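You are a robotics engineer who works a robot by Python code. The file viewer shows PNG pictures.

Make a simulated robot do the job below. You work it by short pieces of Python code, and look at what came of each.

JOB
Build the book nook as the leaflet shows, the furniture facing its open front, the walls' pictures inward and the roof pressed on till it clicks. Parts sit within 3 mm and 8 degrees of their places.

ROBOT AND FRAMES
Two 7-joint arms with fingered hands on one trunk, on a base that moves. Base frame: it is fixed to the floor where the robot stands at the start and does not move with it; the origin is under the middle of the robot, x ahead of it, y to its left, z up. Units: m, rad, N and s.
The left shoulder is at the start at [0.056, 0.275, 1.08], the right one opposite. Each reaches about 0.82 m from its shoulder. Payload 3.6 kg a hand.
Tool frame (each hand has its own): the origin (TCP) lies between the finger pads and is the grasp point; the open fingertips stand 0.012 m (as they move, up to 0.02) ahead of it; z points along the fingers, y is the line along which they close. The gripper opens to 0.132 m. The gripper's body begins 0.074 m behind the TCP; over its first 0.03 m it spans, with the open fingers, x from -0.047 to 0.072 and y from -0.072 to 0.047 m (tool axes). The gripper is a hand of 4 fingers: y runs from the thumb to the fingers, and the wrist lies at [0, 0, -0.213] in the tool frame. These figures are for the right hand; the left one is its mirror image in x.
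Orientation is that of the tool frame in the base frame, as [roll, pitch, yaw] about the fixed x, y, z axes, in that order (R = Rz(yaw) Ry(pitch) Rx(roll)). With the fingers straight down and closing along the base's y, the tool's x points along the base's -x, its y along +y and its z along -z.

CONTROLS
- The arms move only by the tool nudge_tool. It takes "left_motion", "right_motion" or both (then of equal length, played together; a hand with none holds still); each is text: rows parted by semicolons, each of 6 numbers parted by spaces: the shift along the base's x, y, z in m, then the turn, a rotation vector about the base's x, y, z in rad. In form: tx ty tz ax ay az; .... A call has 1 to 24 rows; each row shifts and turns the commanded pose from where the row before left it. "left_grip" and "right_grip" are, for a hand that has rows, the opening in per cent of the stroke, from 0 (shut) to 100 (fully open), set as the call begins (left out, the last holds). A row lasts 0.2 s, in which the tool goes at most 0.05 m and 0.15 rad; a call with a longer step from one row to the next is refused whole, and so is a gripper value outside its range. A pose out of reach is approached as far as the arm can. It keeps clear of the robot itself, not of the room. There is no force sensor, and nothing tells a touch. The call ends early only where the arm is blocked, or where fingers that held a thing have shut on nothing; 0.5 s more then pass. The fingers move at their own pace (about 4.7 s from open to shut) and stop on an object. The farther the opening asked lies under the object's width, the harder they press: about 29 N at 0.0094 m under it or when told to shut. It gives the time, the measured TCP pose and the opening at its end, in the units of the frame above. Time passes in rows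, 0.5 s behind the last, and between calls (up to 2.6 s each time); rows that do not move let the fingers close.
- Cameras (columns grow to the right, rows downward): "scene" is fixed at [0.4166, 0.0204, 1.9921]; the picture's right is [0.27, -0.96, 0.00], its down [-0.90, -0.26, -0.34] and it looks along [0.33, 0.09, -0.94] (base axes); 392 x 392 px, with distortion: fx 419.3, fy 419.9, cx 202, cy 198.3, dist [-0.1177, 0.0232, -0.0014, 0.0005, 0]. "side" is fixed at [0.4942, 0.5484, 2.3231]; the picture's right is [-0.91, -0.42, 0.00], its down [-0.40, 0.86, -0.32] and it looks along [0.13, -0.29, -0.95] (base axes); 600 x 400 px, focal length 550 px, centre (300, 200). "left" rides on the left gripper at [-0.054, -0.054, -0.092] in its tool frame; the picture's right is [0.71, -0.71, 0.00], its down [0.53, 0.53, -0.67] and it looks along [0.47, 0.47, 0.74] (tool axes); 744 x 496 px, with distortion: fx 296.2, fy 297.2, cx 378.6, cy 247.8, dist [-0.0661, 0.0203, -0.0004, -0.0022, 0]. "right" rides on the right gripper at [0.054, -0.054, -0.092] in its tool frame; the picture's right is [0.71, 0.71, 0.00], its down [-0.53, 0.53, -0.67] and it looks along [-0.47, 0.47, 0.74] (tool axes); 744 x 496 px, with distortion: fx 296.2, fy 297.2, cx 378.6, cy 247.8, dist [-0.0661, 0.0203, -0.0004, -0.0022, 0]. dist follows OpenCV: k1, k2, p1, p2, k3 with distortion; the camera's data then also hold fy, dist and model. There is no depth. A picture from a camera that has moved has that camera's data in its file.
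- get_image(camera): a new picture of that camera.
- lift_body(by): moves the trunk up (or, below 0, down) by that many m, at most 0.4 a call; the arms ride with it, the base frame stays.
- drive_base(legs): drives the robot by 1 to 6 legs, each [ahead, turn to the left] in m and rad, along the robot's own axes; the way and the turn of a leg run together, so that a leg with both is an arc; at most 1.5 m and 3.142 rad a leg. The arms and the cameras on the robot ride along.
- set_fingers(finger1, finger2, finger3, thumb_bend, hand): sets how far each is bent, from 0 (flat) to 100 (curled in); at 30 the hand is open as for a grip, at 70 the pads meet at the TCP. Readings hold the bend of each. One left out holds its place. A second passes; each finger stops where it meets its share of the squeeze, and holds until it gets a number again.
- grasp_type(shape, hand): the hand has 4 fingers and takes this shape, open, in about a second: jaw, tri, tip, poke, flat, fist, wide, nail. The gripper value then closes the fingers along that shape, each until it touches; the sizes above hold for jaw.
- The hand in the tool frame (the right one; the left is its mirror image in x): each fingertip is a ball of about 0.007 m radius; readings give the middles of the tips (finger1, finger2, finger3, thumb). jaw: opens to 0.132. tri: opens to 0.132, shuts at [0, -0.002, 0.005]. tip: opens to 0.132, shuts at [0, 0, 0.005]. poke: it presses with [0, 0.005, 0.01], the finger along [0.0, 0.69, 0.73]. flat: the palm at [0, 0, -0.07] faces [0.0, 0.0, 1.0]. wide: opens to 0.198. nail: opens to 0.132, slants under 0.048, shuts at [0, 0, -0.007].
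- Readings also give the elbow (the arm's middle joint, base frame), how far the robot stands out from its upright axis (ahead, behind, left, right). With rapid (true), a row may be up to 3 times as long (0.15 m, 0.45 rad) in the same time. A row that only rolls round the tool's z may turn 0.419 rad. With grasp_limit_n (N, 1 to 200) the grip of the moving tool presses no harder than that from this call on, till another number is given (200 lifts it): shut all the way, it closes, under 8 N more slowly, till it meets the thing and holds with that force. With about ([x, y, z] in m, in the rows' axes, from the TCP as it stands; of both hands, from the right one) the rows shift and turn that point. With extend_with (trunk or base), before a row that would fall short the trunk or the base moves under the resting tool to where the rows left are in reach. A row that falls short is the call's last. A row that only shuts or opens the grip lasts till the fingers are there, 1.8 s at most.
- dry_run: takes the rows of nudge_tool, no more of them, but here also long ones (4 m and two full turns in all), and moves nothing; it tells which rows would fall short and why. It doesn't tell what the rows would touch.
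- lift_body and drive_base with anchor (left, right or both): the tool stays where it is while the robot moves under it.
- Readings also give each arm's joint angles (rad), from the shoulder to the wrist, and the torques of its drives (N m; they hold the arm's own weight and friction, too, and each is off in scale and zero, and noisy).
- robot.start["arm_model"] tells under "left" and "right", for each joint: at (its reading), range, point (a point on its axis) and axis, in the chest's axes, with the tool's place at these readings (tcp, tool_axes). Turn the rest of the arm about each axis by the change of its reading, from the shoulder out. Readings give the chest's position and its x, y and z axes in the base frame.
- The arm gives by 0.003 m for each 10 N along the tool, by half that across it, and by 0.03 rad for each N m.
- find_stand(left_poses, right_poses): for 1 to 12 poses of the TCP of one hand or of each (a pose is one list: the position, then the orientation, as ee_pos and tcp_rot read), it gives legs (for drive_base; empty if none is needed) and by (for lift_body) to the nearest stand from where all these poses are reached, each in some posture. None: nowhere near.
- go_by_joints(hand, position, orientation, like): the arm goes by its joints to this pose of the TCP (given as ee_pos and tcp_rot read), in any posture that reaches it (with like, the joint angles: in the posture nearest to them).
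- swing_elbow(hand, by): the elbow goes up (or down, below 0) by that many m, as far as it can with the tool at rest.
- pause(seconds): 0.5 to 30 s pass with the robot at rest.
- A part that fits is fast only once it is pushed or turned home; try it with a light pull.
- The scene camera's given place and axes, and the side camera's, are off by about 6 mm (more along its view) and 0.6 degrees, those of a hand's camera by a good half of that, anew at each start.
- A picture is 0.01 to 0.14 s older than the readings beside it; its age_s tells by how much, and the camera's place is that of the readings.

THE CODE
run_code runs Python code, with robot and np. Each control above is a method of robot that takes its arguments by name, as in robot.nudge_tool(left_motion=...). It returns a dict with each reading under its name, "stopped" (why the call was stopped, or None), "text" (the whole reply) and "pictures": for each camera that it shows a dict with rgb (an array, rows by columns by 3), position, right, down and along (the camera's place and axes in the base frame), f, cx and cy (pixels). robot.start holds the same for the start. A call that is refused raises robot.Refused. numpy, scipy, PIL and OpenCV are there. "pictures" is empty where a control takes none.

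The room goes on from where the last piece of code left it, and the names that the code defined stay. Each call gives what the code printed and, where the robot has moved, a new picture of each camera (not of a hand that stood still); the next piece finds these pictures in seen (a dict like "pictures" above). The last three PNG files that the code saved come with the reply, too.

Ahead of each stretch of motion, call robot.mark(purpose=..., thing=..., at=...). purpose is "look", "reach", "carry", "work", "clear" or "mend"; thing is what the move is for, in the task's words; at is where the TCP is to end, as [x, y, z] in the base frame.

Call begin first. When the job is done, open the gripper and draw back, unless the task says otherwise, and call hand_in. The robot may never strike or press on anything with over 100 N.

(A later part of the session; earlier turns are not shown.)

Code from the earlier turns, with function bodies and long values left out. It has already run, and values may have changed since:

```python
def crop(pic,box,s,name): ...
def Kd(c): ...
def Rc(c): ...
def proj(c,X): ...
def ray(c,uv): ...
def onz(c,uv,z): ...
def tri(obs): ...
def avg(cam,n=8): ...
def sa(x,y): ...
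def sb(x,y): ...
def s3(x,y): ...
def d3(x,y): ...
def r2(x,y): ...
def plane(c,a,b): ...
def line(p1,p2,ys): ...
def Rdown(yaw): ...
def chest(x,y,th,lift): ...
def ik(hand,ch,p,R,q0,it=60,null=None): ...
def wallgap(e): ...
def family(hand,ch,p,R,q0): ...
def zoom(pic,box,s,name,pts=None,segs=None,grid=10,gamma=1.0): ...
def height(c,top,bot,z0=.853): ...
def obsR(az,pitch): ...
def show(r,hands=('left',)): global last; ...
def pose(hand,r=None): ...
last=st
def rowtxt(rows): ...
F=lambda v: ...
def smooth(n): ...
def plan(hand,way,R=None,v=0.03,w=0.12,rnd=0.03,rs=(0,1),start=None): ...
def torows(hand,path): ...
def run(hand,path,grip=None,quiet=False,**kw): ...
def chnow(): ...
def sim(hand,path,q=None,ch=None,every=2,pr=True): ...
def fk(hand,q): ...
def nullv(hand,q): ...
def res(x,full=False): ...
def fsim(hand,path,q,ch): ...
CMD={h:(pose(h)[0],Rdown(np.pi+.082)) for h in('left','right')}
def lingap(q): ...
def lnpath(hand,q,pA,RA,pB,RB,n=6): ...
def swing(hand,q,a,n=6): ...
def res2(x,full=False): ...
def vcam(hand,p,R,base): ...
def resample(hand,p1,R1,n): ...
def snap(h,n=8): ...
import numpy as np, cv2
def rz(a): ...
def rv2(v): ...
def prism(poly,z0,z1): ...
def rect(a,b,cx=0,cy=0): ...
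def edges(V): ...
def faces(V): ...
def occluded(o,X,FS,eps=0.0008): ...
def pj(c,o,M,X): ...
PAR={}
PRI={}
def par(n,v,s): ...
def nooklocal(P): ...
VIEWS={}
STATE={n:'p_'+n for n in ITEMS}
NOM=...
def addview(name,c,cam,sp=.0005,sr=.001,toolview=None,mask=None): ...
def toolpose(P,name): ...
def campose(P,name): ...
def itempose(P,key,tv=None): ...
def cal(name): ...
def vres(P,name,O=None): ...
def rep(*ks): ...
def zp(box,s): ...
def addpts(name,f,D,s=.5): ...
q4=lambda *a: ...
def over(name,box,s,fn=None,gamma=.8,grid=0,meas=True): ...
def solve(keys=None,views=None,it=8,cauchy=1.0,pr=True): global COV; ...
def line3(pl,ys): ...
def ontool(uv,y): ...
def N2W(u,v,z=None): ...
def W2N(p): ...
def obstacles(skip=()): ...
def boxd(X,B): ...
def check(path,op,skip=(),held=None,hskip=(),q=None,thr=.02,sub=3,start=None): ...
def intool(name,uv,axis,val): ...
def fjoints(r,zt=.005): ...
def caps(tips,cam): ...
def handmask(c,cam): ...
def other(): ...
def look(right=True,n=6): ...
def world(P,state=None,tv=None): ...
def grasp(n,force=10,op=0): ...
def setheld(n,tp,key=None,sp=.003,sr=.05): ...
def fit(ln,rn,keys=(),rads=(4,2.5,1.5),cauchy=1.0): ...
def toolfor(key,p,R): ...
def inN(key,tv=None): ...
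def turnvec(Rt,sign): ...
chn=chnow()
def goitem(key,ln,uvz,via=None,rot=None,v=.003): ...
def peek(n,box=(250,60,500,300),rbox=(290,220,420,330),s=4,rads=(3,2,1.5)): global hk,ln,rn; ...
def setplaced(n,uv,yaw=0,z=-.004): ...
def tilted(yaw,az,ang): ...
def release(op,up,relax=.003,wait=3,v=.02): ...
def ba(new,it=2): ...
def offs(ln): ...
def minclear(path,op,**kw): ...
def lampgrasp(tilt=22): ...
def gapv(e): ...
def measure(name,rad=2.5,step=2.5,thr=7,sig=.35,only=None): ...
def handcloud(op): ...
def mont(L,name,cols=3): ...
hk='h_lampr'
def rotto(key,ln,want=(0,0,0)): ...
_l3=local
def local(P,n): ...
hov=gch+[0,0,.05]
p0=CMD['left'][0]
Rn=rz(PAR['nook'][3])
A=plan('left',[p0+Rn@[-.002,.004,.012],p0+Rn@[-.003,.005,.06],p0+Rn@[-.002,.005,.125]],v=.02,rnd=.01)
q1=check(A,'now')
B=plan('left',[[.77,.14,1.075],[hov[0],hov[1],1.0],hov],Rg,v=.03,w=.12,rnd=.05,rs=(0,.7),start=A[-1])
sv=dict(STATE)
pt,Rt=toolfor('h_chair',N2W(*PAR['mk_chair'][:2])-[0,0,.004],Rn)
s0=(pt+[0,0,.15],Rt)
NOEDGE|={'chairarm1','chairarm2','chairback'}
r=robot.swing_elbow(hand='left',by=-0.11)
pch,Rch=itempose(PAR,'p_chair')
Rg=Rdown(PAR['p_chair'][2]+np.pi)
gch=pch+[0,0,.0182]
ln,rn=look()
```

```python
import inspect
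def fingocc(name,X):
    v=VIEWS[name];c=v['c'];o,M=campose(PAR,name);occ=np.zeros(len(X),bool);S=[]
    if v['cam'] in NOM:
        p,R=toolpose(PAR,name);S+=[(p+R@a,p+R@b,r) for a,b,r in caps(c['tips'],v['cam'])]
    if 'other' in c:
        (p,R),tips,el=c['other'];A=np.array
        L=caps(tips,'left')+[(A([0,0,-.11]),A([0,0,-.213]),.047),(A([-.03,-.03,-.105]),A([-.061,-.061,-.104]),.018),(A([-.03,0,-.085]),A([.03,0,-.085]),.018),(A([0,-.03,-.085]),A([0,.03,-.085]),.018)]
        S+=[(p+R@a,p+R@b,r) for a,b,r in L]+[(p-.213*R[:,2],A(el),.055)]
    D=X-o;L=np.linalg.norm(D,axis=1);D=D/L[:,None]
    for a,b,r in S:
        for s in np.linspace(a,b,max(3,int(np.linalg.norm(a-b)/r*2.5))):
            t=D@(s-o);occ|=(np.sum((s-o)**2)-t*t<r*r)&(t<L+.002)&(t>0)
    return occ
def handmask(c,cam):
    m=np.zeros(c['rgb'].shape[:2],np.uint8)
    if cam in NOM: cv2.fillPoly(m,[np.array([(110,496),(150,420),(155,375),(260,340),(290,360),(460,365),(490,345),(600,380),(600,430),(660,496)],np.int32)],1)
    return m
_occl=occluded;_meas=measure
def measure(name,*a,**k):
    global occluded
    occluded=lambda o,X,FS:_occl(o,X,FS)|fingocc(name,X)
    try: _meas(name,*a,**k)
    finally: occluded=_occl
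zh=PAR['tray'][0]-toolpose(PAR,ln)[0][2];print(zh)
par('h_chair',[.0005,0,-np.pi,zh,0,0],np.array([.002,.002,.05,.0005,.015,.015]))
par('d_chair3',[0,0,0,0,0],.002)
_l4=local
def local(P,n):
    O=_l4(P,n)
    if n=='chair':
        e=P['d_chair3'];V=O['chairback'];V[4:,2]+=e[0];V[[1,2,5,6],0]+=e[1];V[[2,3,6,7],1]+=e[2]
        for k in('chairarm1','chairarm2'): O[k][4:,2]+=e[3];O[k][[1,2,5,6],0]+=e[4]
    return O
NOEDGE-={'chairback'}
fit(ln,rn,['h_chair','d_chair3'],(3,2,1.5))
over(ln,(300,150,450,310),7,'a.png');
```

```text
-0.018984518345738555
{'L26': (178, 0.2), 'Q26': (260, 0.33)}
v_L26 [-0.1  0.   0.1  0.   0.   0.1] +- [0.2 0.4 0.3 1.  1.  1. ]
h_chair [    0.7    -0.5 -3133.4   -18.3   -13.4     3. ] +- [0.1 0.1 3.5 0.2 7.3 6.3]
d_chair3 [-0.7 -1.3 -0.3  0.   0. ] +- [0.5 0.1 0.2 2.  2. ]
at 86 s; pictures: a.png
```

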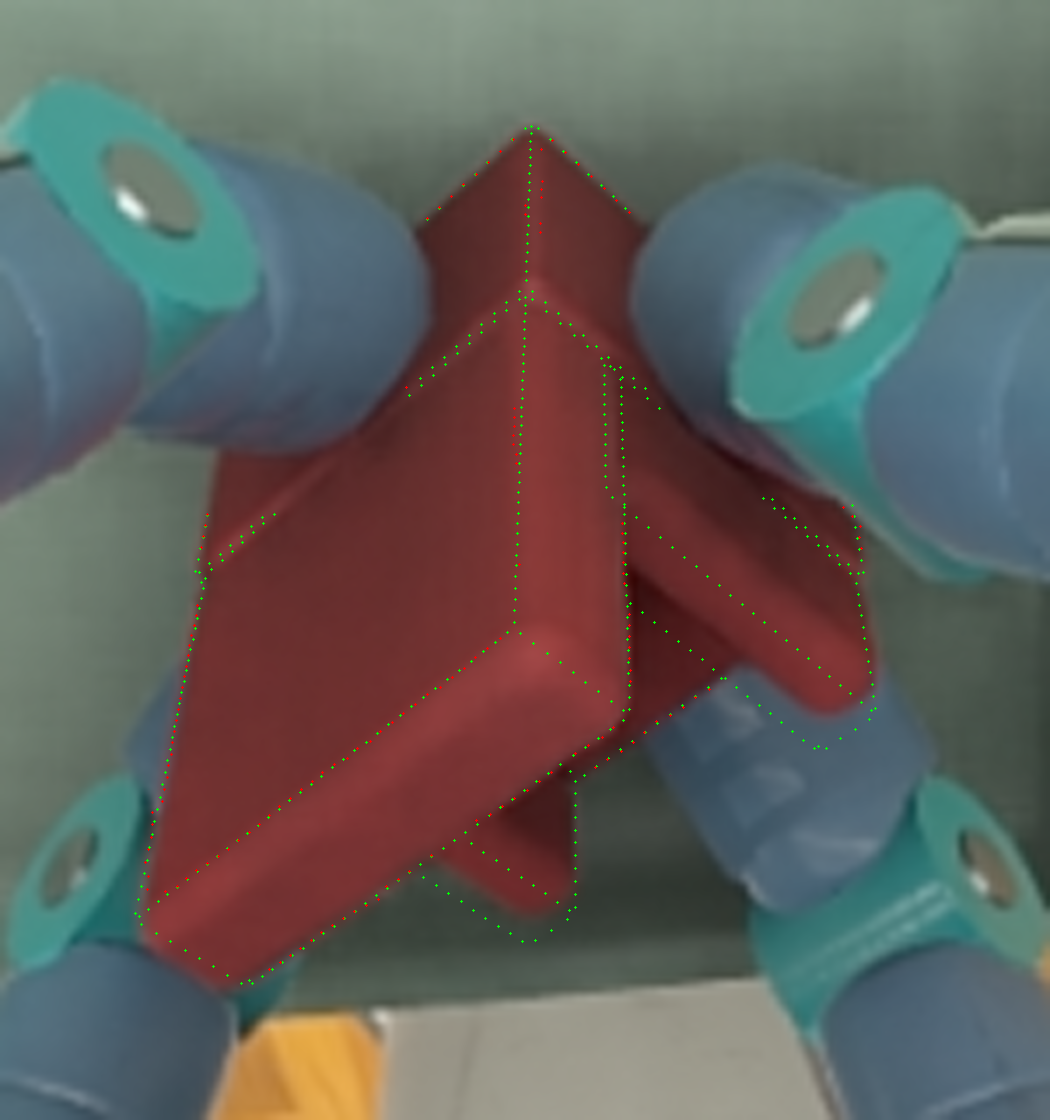

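```python
Rn=rz(PAR['nook'][3]);u,v=PAR['mk_chair'][:2];pt,Rt=toolfor('h_chair',N2W(u,v),Rn);p0=CMD['left'][0]
PRI['h_chair']=(PAR['h_chair'].copy(),np.array([.002,.002,.04,.002,.03,.03]))
P1=[CMD['left']]*2+plan('left',[p0+[.003,0,.06],[.775,.12,1.08],[pt[0],pt[1]-.01,1.08],[pt[0],pt[1],1.0]],Rt,v=.03,w=.12,rnd=.05,rs=(.15,.6))
if minclear(P1,'now',held=('chair','h_chair'),hskip=('table',),skip=('table',),thr=.025)>8:
    robot.mark(purpose='carry',thing='armchair',at=F(pt-[0,0,.004]))
    run('left',P1);peek('chair',(260,30,500,310),(280,130,420,330),4,rads=(5,3,2,1.5))
```

```text
18 rows; q end [ 1.5   1.17 -1.46  2.28 -1.53  1.36 -0.17] max|q| [1.78 1.18 1.69 2.28 1.75 1.47 1.09] elbow [0.689 0.544 1.275]
    [('finger', 'FL', 13.4, 17)]
stopped: None t 90.3
  left ee_pos [0.7857, 0.2803, 1.0006]
  left tcp_rot [3.127, 0.0, -3.066]
  left width 0.0234
  left bend [64.0, 63.0, 63.0, 63.0]
  left fingertips [[-0.0182, 0.0004, 0.0041], [-0.0003, 0.0186, 0.0046], [0.0189, -0.0006, 0.0048], [0.0006, -0.0178, 0.0053]]
  left joint angles [1.497, 1.168, -1.442, 2.281, -1.529, 1.374, -0.164]
  left elbow [0.6901, 0.543, 1.2767]
  base [0.4591, 0.034, 0.081] out [0.42, 0.254, 0.56, 0.429] chest [0.4664, 0.0339, 1.206] [0.9966, 0.0816, -0.0136]
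  err mm [-0.4 -0.4  0.6] deg [0.05 0.17 0.25]
L27 tool-cmd mm [-0.7  0.4  0.4]
{'L27': (2439, 0.08), 'Q27': (361, 0.29)}
v_L27 [ 0.2 -0.4  0.7 -0.1  0.4  1.1] +- [0.  0.  0.  0.2 0.2 0.2]
h_chair_27 [    0.7    -0.5 -3135.    -18.2   -14.4    10.4] +- [0.1 0.1 2.6 0.1 2.6 1.4]
in nook [-14.5  24.   99.9] [0.01 0.47 0.23]
torques [11.12, 4.14, 5.67, 0.19, 0.09, 0.02, 0.04]
at 90 s; pictures: scene, left, side, a.png
```

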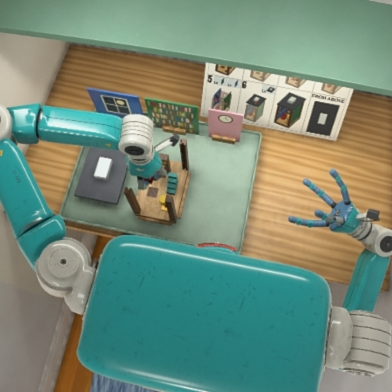

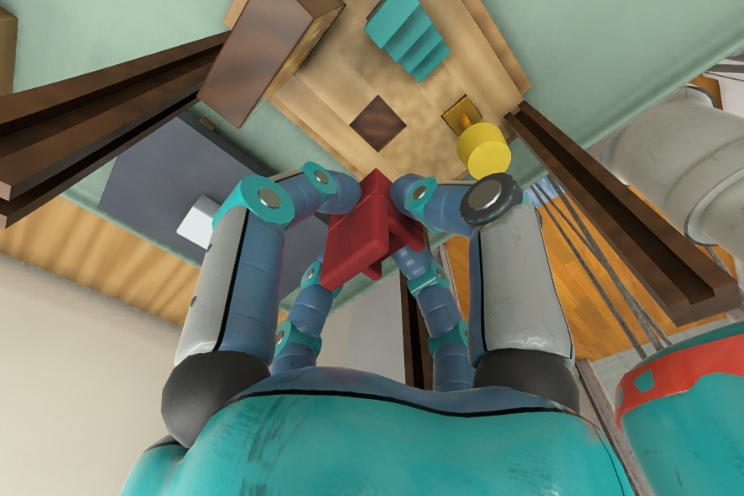

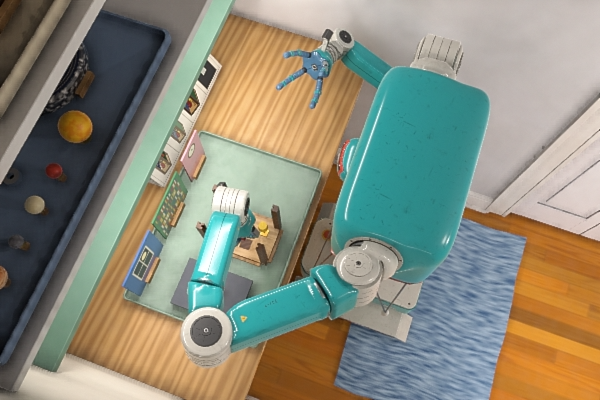

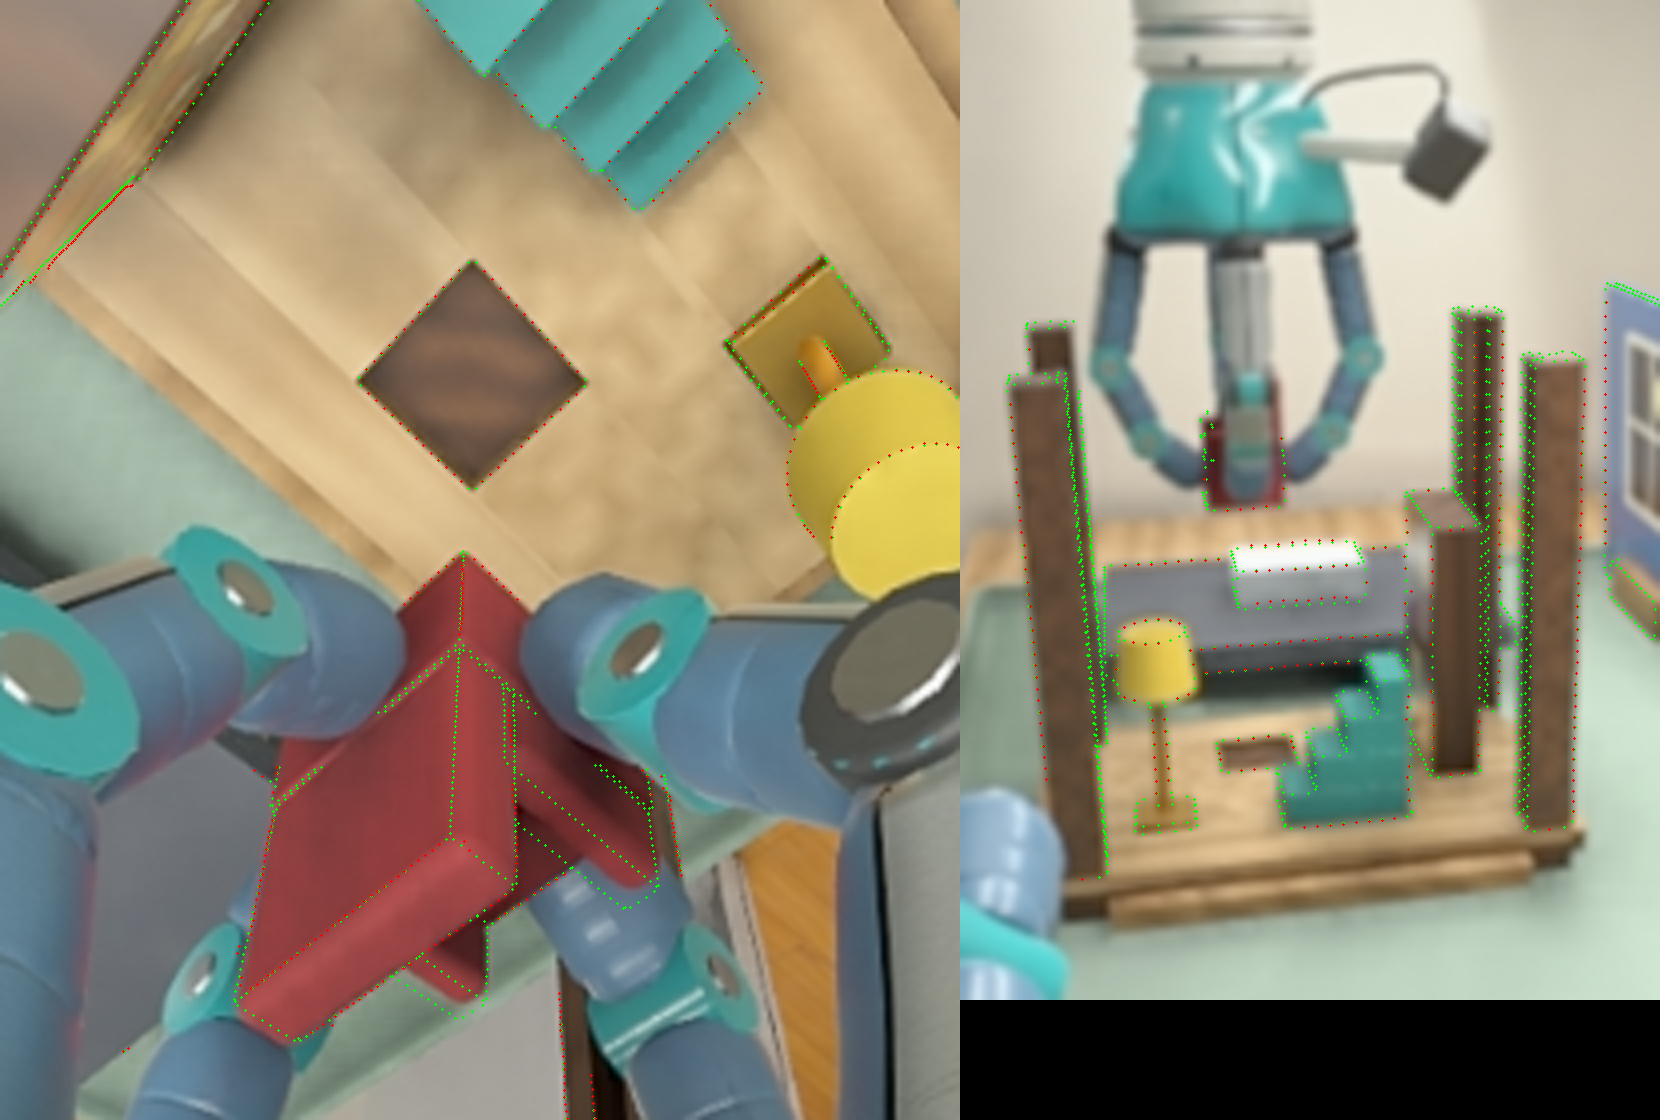

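```python
P=goitem(hk,ln,[u,v,.004],rot=rotto(hk,ln)*.7,v=.02)
if minclear(P,'now',held=('chair',hk),hskip=('floor','table'),skip=('table',))>3:
    run('left',P);peek('chair',(260,90,500,320),(280,190,420,330),4)
```

```text
7 rows; q end [ 1.32  1.06 -1.57  2.21 -1.81  1.25 -0.13] max|q| [1.48 1.16 1.57 2.28 1.81 1.36 0.17] elbow [0.703 0.537 1.216]
    [('finger', 'case', 6.0, 6), ('finger', 'floor', 8.1, 6), ('camera', 'BR', 8.9, 4), ('finger', 'stairs1', 9.3, 6), ('finger', 'stairs0', 11.8, 6), ('body', 'FL', 13.0, 6), ('finger', 'FL', 13.4, 0), ('finger', 'lampshade', 14.0, 6), ('body', 'case', 15.0, 6), ('finger', 'stairs2', 16.9, 6)]
stopped: None t 92.0
  left ee_pos [0.785, 0.2812, 0.9053]
  left tcp_rot [3.122, 0.01, -3.074]
  left width 0.0234
  left bend [64.0, 63.0, 63.0, 63.0]
  left fingertips [[-0.0182, 0.0004, 0.0041], [-0.0003, 0.0186, 0.0046], [0.0189, -0.0006, 0.0048], [0.0006, -0.0178, 0.0053]]
  left joint angles [1.306, 1.061, -1.552, 2.217, -1.812, 1.272, -0.127]
  left elbow [0.704, 0.5397, 1.2149]
  base [0.4591, 0.034, 0.081] out [0.419, 0.253, 0.554, 0.429] chest [0.4665, 0.034, 1.206] [0.9966, 0.0816, -0.0137]
  err mm [-1.5  0.5  1.2] deg [ 0.36 -0.05 -0.05]
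L28 tool-cmd mm [-0.7  0.8  1.1]
{'L28': (1402, 0.21), 'Q28': (295, 0.24)}
v_L28 [ 0.4 -0.6 -0.6 -1.3  2.5  0.6] +- [0.  0.  0.  0.2 0.4 0.1]
h_chair_28 [    0.6    -0.3 -3132.6   -18.1   -16.4    10.3] +- [0.1 0.1 2.7 0.2 3.1 1.5]
in nook [-13.7  24.    3.5] [ 0.07  0.15 -0.11]
torques [11.2, 4.26, 5.36, 1.72, -0.05, -0.06, 0.05]
at 92 s; pictures: scene, left, side, a.png
```

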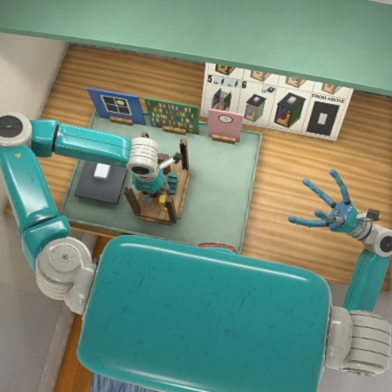

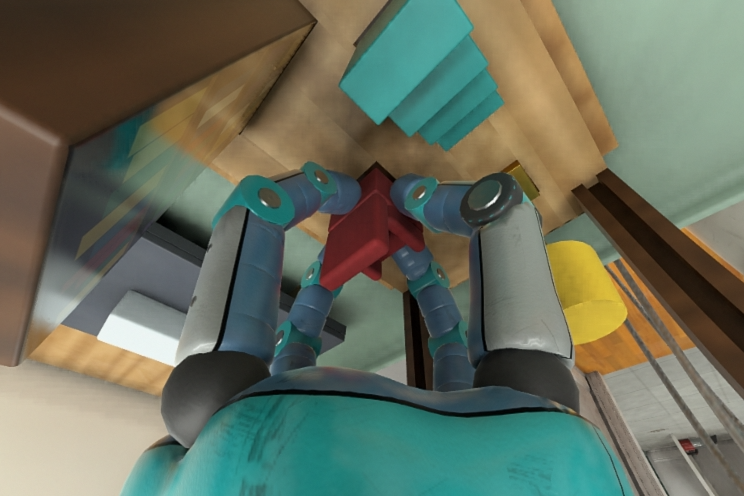

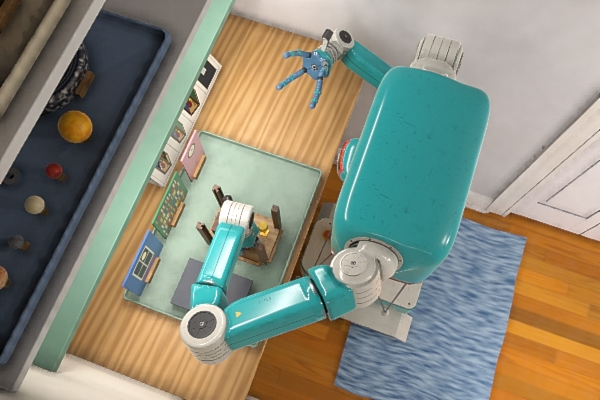

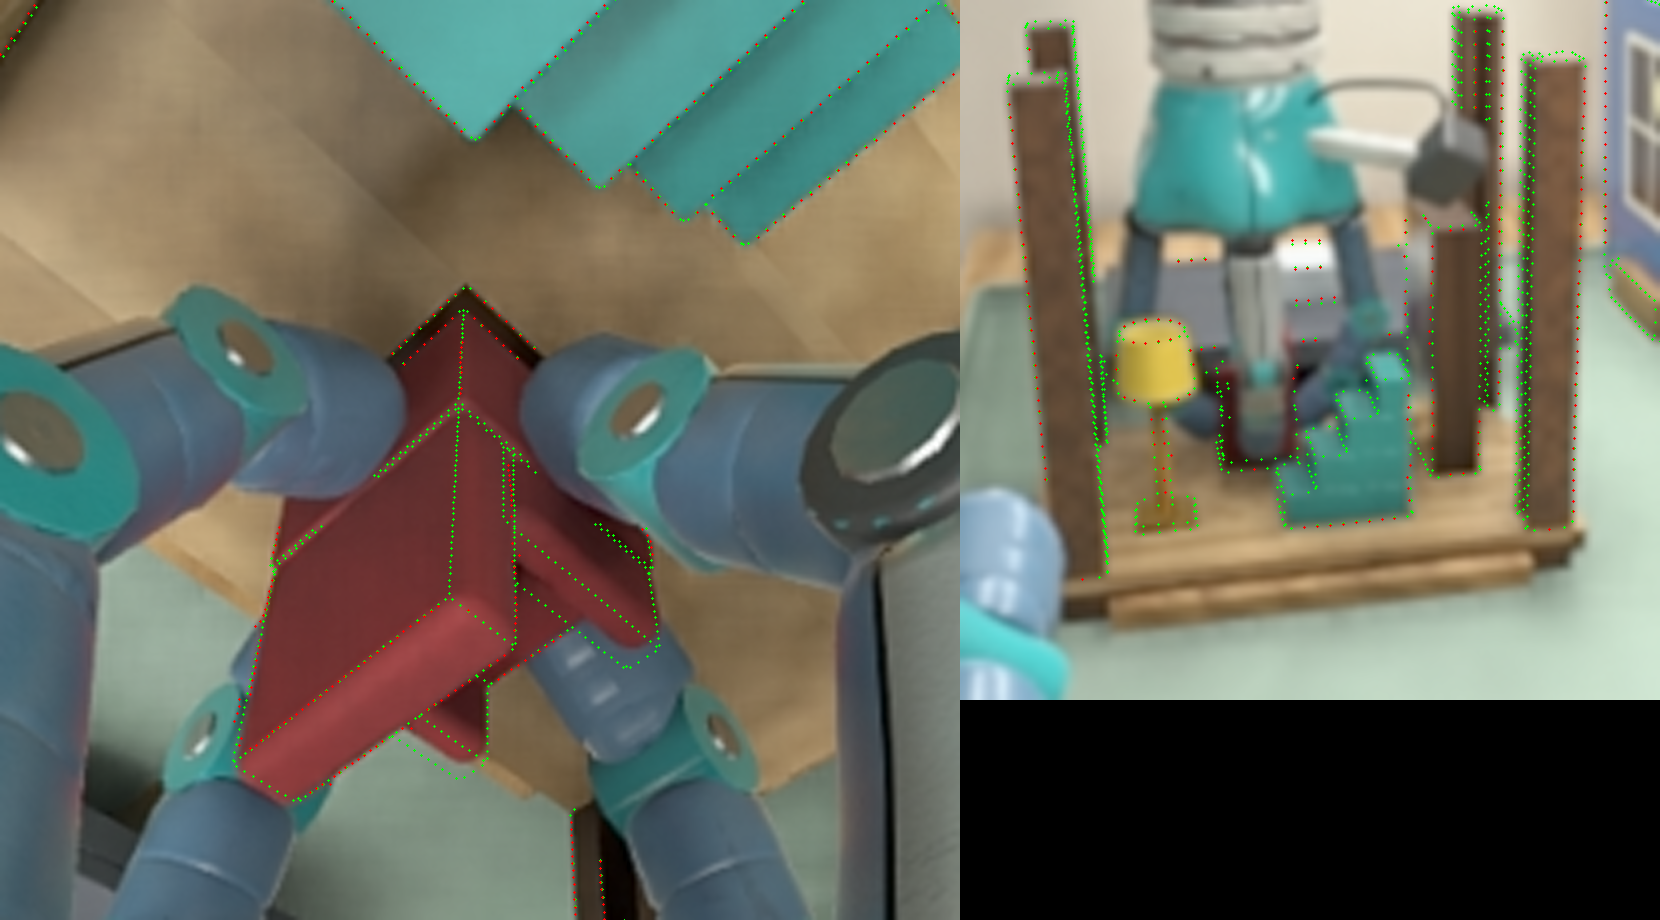

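```python
run('left',goitem(hk,ln,[u,v,-.0025],v=.002));peek('chair',(260,90,500,320),(280,190,420,330),4)
if inN(hk,ln)[0][2]<-1.3:
    robot.mark(purpose='work',thing='armchair',at=F(CMD['left'][0]-[0,0,.0035]))
    run('left',plan('left',[CMD['left'][0]-[0,0,.0035]],v=.002));peek('chair',(260,90,500,320),(280,190,420,330),4)
```

```text
stopped: None t 93.4
  left ee_pos [0.7866, 0.2817, 0.9]
  left tcp_rot [3.122, 0.009, -3.073]
  left width 0.0235
  left bend [64.0, 63.0, 63.0, 63.0]
  left fingertips [[-0.0182, 0.0004, 0.0041], [-0.0003, 0.0186, 0.0046], [0.0182, -0.0011, 0.0057], [0.0006, -0.0178, 0.0053]]
  left joint angles [1.297, 1.058, -1.557, 2.21, -1.826, 1.267, -0.129]
  left elbow [0.7028, 0.5354, 1.2113]
  base [0.4591, 0.034, 0.081] out [0.419, 0.253, 0.554, 0.429] chest [0.4663, 0.0339, 1.206] [0.9966, 0.0816, -0.0134]
  err mm [0.5 1.1 2. ] deg [0.36 0.   0.01]
L29 tool-cmd mm [0.4 1.3 1.8]
{'L29': (1393, 0.26), 'Q29': (293, 0.27)}
v_L29 [-0.3 -0.4 -0.  -0.9  3.5 -0.2] +- [0.  0.  0.  0.2 0.3 0.1]
h_chair_29 [    0.7    -0.5 -3129.5   -17.7     8.1    21.1] +- [0.1 0.2 3.6 0.2 4.8 1.9]
in nook [-13.7  24.8  -0.8] [1.54 0.83 0.06]
torques [10.39, 3.43, 4.92, 1.04, -0.08, -0.04, -0.01]
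at 93 s; pictures: scene, left, side, a.png
```

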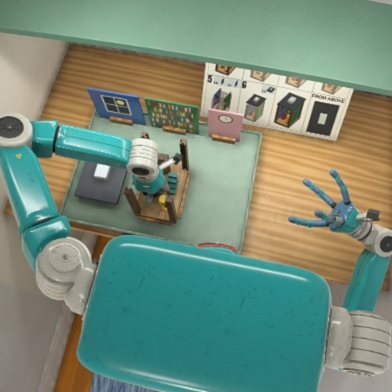

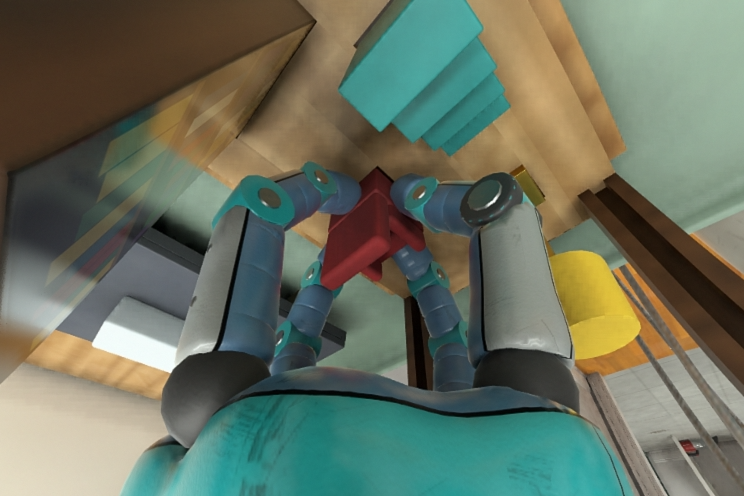

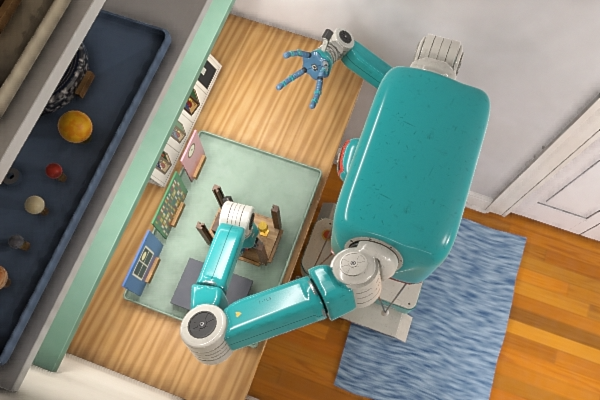

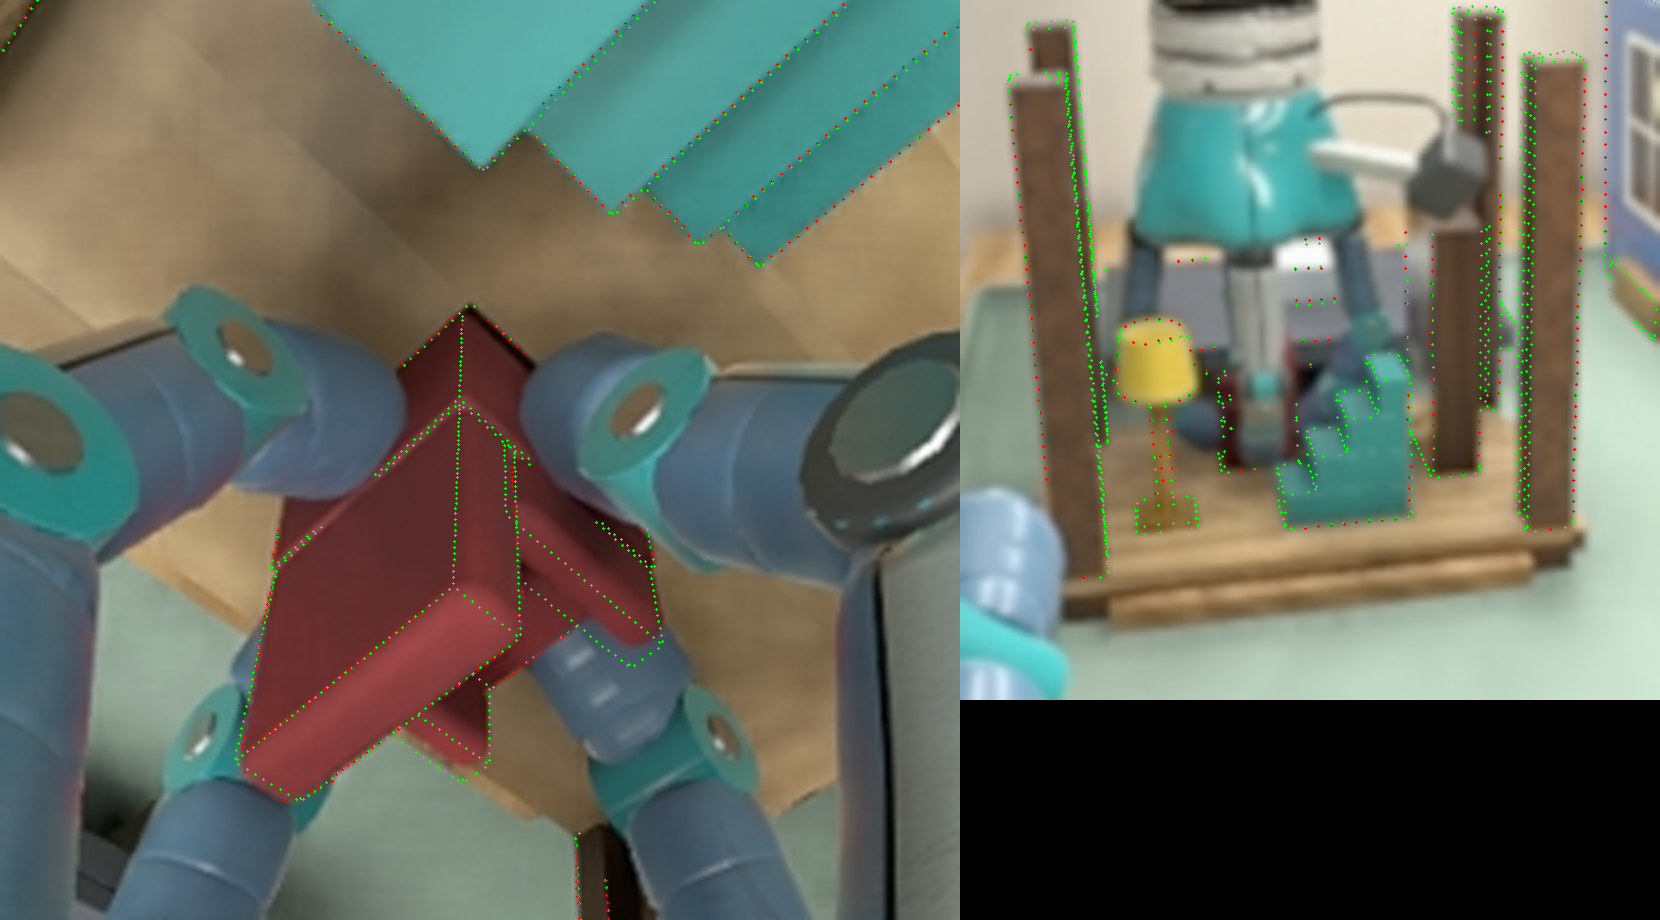

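```python
run('left',plan('left',[CMD['left'][0]+Rn@[-.0003,-.0013,0]],v=.0007));peek('chair',(260,90,500,320),(280,190,420,330),4)
if inN(hk,ln)[0][2]<-1.6:
    robot.mark(purpose='work',thing='armchair',at=F(CMD['left'][0]-[0,0,.0035]))
    run('left',plan('left',[CMD['left'][0]-[0,0,.0035]],v=.002));peek('chair',(260,90,500,320),(280,190,420,330),4)
```

```text
stopped: None t 93.9
  left ee_pos [0.7864, 0.2812, 0.8998]
  left tcp_rot [3.12, 0.01, -3.073]
  left width 0.0235
  left bend [64.0, 63.0, 63.0, 63.0]
  left fingertips [[-0.0182, 0.0004, 0.0041], [-0.0003, 0.0186, 0.0046], [0.0182, -0.0011, 0.0057], [0.0006, -0.0178, 0.0053]]
  left joint angles [1.297, 1.054, -1.557, 2.21, -1.827, 1.271, -0.124]
  left elbow [0.7041, 0.534, 1.2123]
  base [0.4591, 0.034, 0.081] out [0.419, 0.253, 0.553, 0.429] chest [0.4663, 0.034, 1.206] [0.9966, 0.0816, -0.0135]
  err mm [0.5 1.9 1.8] deg [ 0.48 -0.05  0.01]
L30 tool-cmd mm [0.1 2.1 1.3]
{'L30': (1317, 0.28), 'Q30': (290, 0.26)}
v_L30 [ 0.1 -0.4  0.3 -0.5  1.1 -0.3] +- [0.  0.  0.  0.2 0.3 0.1]
h_chair_30 [    0.7    -0.9 -3132.2   -17.8    26.6    21.3] +- [0.1 0.2 3.7 0.2 4.2 1.9]
in nook [-13.9  24.6  -1.1] [ 2.67  0.68 -0.04]
torques [10.67, 3.09, 4.52, 1.6, 0.14, -0.38, 0.1]
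at 94 s; pictures: scene, side, a.png
```

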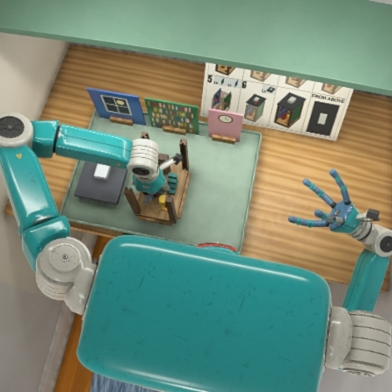

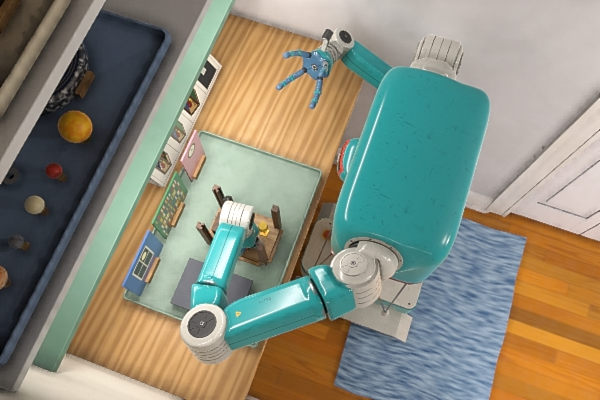

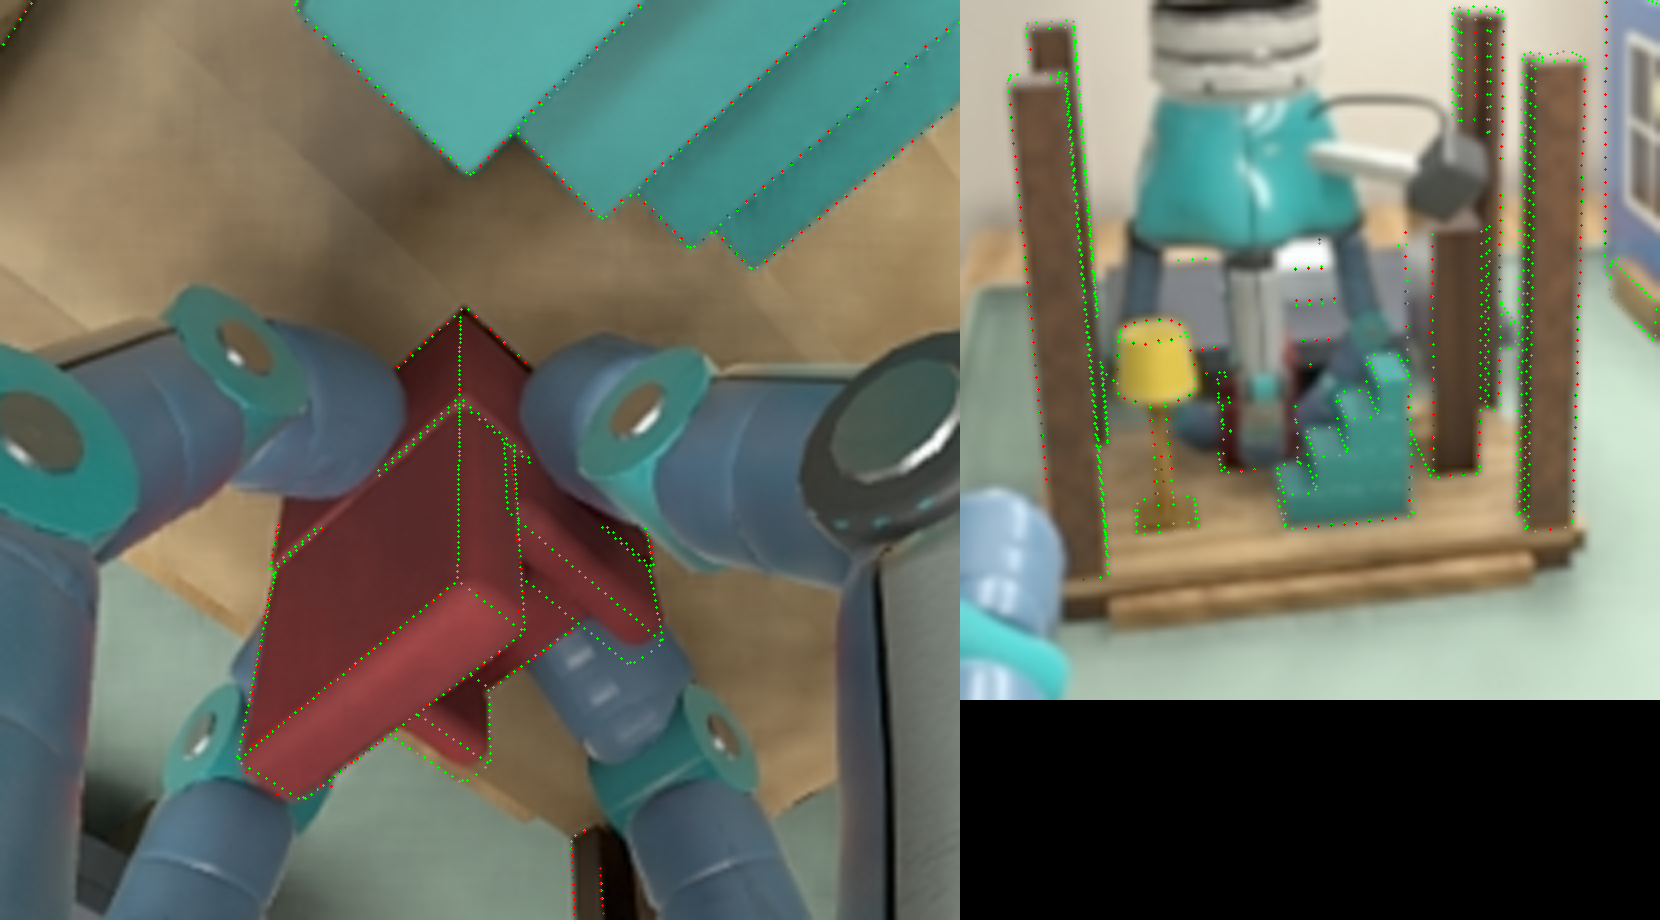

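```python
import inspect
print(CMD['left'])
show(last)
```

```text
(array([0.7859, 0.2793, 0.898 ]), array([[-0.9976, -0.0686,  0.0077],
       [-0.0684,  0.9976,  0.0139],
       [-0.0086,  0.0134, -0.9999]]))
stopped: None t 93.9
  left ee_pos [0.7864, 0.2812, 0.8998]
  left tcp_rot [3.12, 0.01, -3.073]
  left width 0.0235
  left bend [64.0, 63.0, 63.0, 63.0]
  left fingertips [[-0.0182, 0.0004, 0.0041], [-0.0003, 0.0186, 0.0046], [0.0182, -0.0011, 0.0057], [0.0006, -0.0178, 0.0053]]
  left joint angles [1.297, 1.054, -1.557, 2.21, -1.827, 1.271, -0.124]
  left elbow [0.7041, 0.534, 1.2123]
  base [0.4591, 0.034, 0.081] out [0.419, 0.253, 0.553, 0.429] chest [0.4663, 0.034, 1.206] [0.9966, 0.0816, -0.0135]
at 94 s; pictures: none, as the robot has not moved
```

```python
peek('chair',(260,90,500,320),(280,190,420,330),4)
print(PAR['mk_chair'])
```

```text
L31 tool-cmd mm [0.1 2.1 1.3]
{'L31': (1312, 0.28), 'Q31': (292, 0.25)}
v_L31 [ 0.1 -0.4  0.3 -0.5  1.  -0.3] +- [0.  0.  0.  0.2 0.3 0.1]
h_chair_31 [    0.7    -1.  -3133.7   -17.8    29.7    21.1] +- [0.1 0.2 3.9 0.2 3.9 2. ]
in nook [-13.9  24.7  -1.1] [ 2.84  0.67 -0.12]
torques [10.67, 3.09, 4.52, 1.6, 0.14, -0.38, 0.1]
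[-0.014   0.0239  0.0289  0.029 ]
at 94 s; pictures: a.png
```

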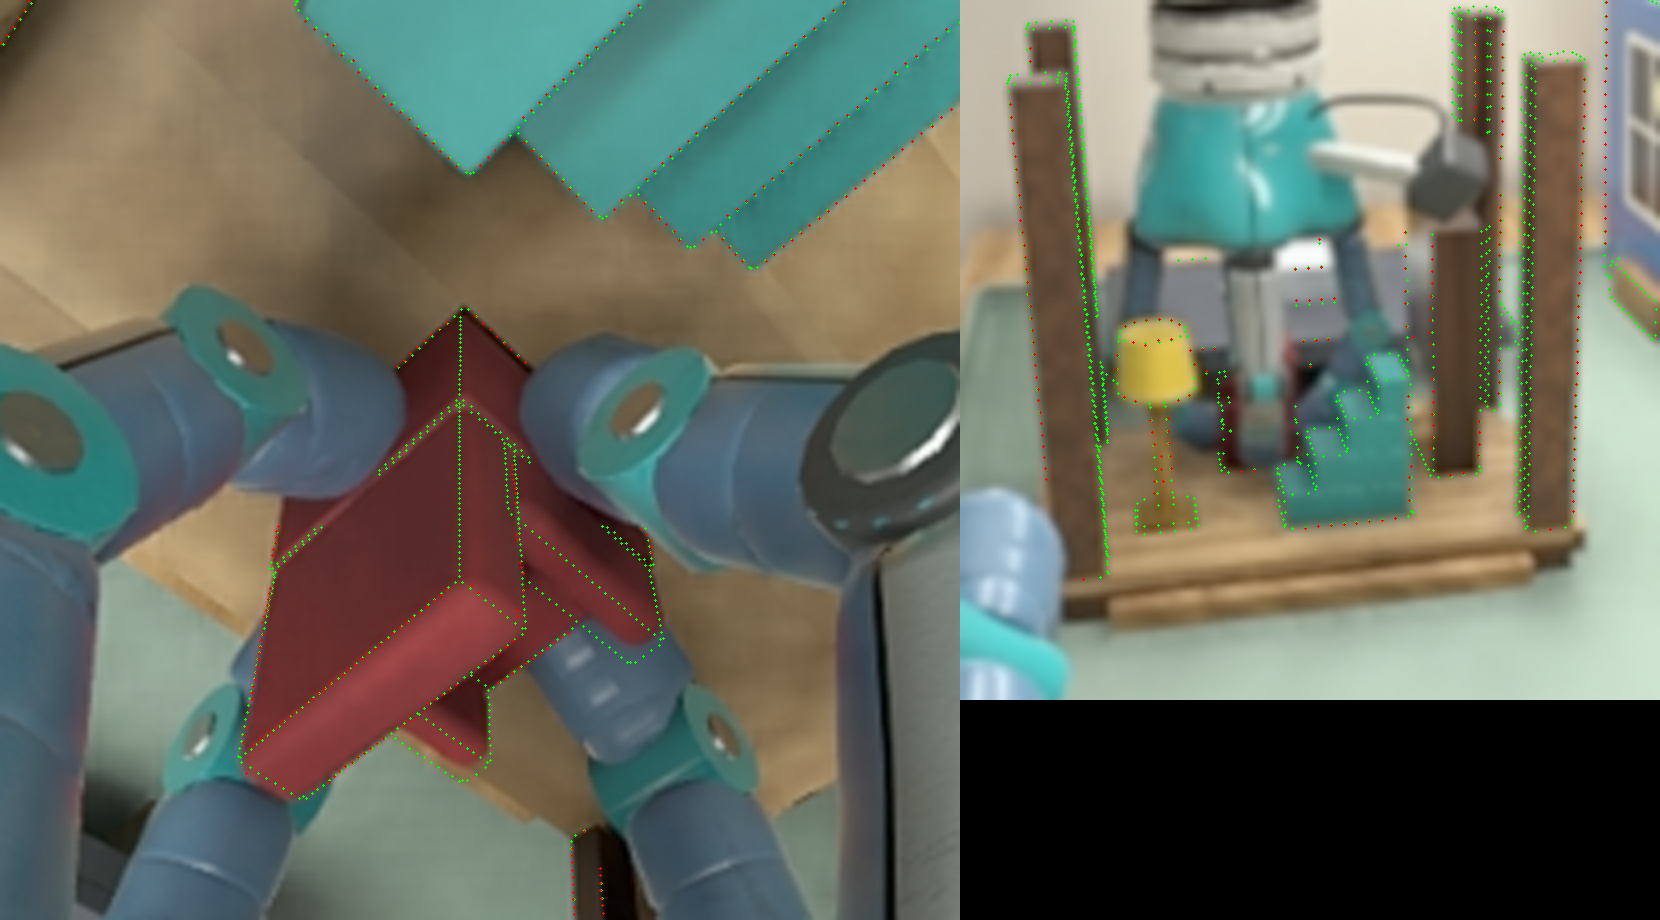

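```python
p,R=CMD['left']
robot.mark(purpose='mend',thing='armchair',at=list(map(float,p+[0,0,-0.003])))
last=run('left',plan('left',[p+[0,0,0.0024]],v=.003))
peek('chair',(260,90,500,320),(280,190,420,330),4)
```

```text
stopped: None t 94.3
  left ee_pos [0.7854, 0.2802, 0.9002]
  left tcp_rot [3.122, 0.008, -3.073]
  left width 0.0235
  left bend [64.0, 63.0, 63.0, 63.0]
  left fingertips [[-0.0182, 0.0004, 0.0041], [-0.0003, 0.0186, 0.0046], [0.0182, -0.0011, 0.0057], [0.0006, -0.0178, 0.0053]]
  left joint angles [1.297, 1.052, -1.555, 2.211, -1.826, 1.271, -0.122]
  left elbow [0.7021, 0.5376, 1.2108]
  base [0.4591, 0.034, 0.081] out [0.419, 0.253, 0.553, 0.429] chest [0.4665, 0.034, 1.2059] [0.9966, 0.0816, -0.0137]
  err mm [-0.5  0.9 -0.2] deg [0.35 0.06 0.01]
L32 tool-cmd mm [-0.5  1.1 -0.2]
{'L32': (1309, 0.28), 'Q32': (294, 0.25)}
v_L32 [ 0.4 -0.2 -0.4  0.5 -0.4  1.3] +- [0.  0.  0.  0.2 0.4 0.1]
h_chair_32 [    0.7    -0.8 -3129.8   -18.2     2.2    15.1] +- [0.1 0.2 3.9 0.2 4.  2. ]
in nook [-14.2  23.7  -1.2] [1.24 0.39 0.09]
torques [11.74, 4.48, 6.13, 1.93, 0.14, -0.2, 0.06]
at 94 s; pictures: scene, side, a.png
```

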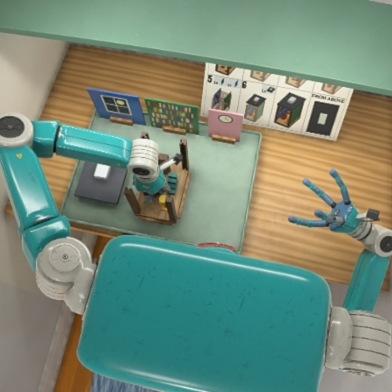

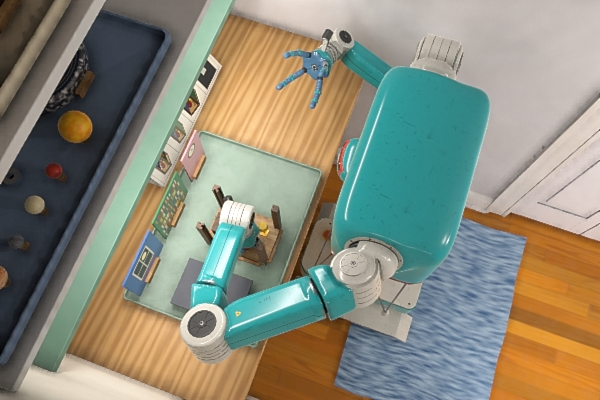

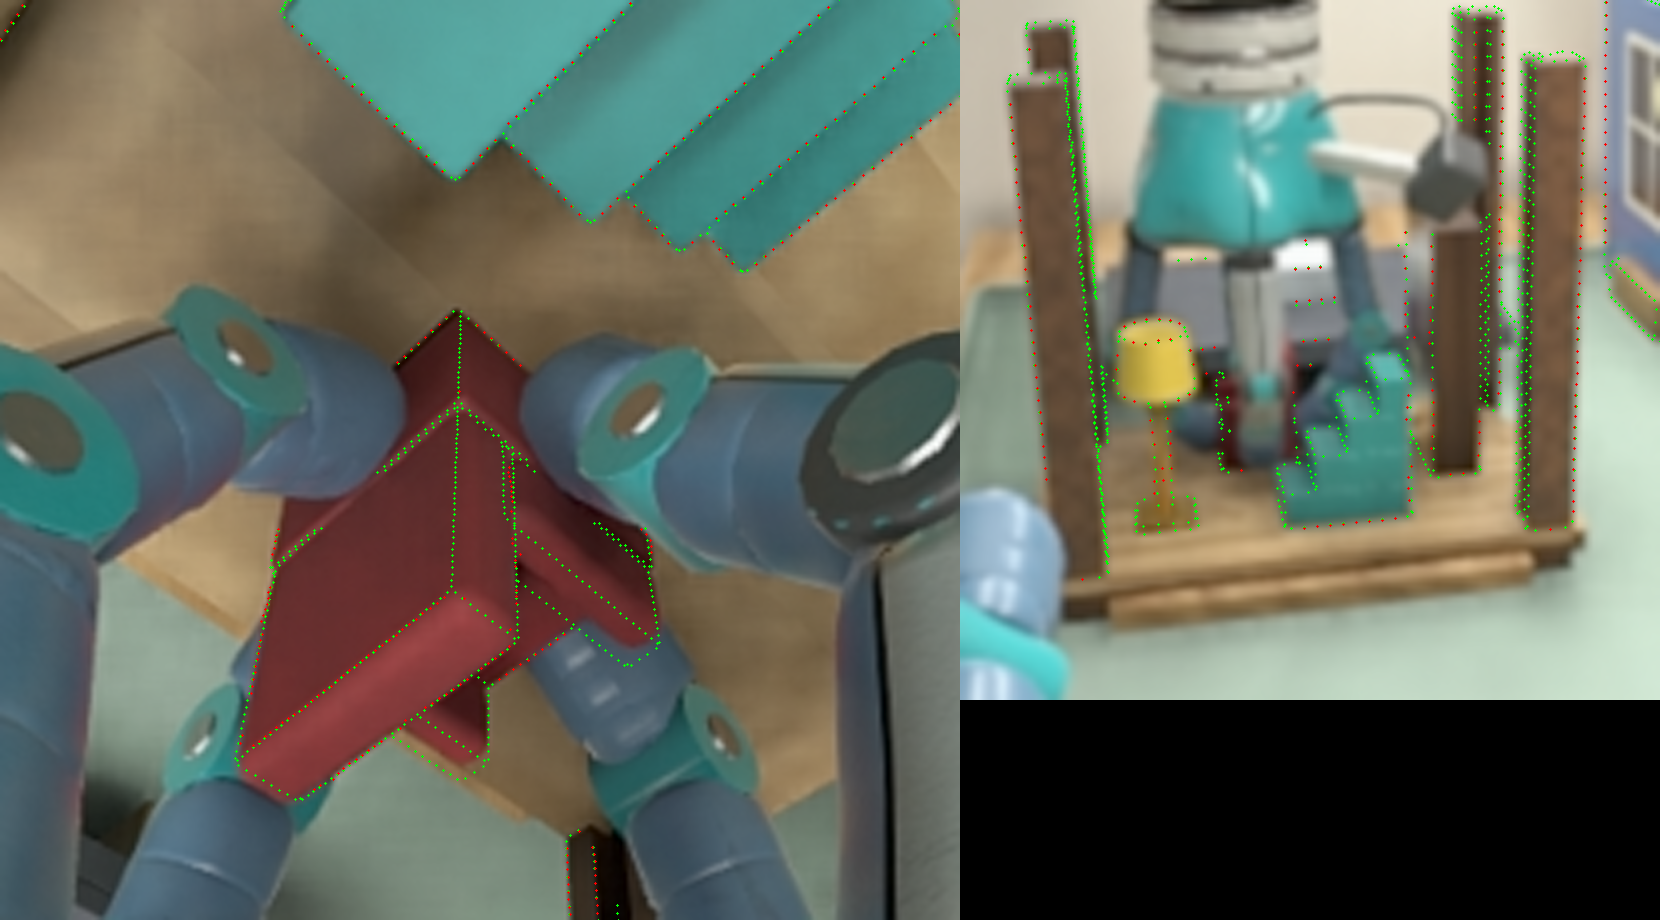

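```python
p,R=CMD['left']
robot.mark(purpose='carry',thing='armchair',at=list(map(float,p+[0,0,-0.003])))
last=run('left',plan('left',[p+[0.0001,0.0004,-0.0052]],v=.003))
peek('chair',(260,90,500,320),(280,190,420,330),4)
```

```text
stopped: None t 95.1
  left ee_pos [0.7861, 0.2794, 0.8962]
  left tcp_rot [3.127, 0.01, -3.072]
  left width 0.0242
  left bend [64.0, 63.0, 63.0, 63.0]
  left fingertips [[-0.0182, 0.0004, 0.0041], [-0.0003, 0.0186, 0.0046], [0.0182, -0.0011, 0.0057], [0.0006, -0.0178, 0.0053]]
  left joint angles [1.309, 1.052, -1.578, 2.21, -1.827, 1.251, -0.119]
  left elbow [0.7032, 0.5348, 1.2155]
  base [0.4591, 0.034, 0.081] out [0.419, 0.253, 0.553, 0.429] chest [0.4658, 0.0349, 1.2046] [0.9966, 0.0816, -0.0138]
  err mm [ 0.1 -0.3  1. ] deg [ 0.08 -0.07  0.06]
L33 tool-cmd mm [0.2 0.  0.9]
{'L33': (1391, 0.25), 'Q33': (292, 0.27)}
v_L33 [-0.3  0.7  0.4  1.6  3.3 -0.6] +- [0.  0.  0.  0.2 0.3 0.1]
h_chair_33 [    0.7    -0.7 -3130.1   -18.1    -1.2    15.3] +- [0.1 0.2 3.9 0.2 4.  2. ]
in nook [-14.1  23.8  -4.5] [0.85 0.46 0.08]
torques [10.61, 3.65, 5.0, 1.26, 0.12, 0.03, 0.01]
at 95 s; pictures: scene, left, side, a.png
```

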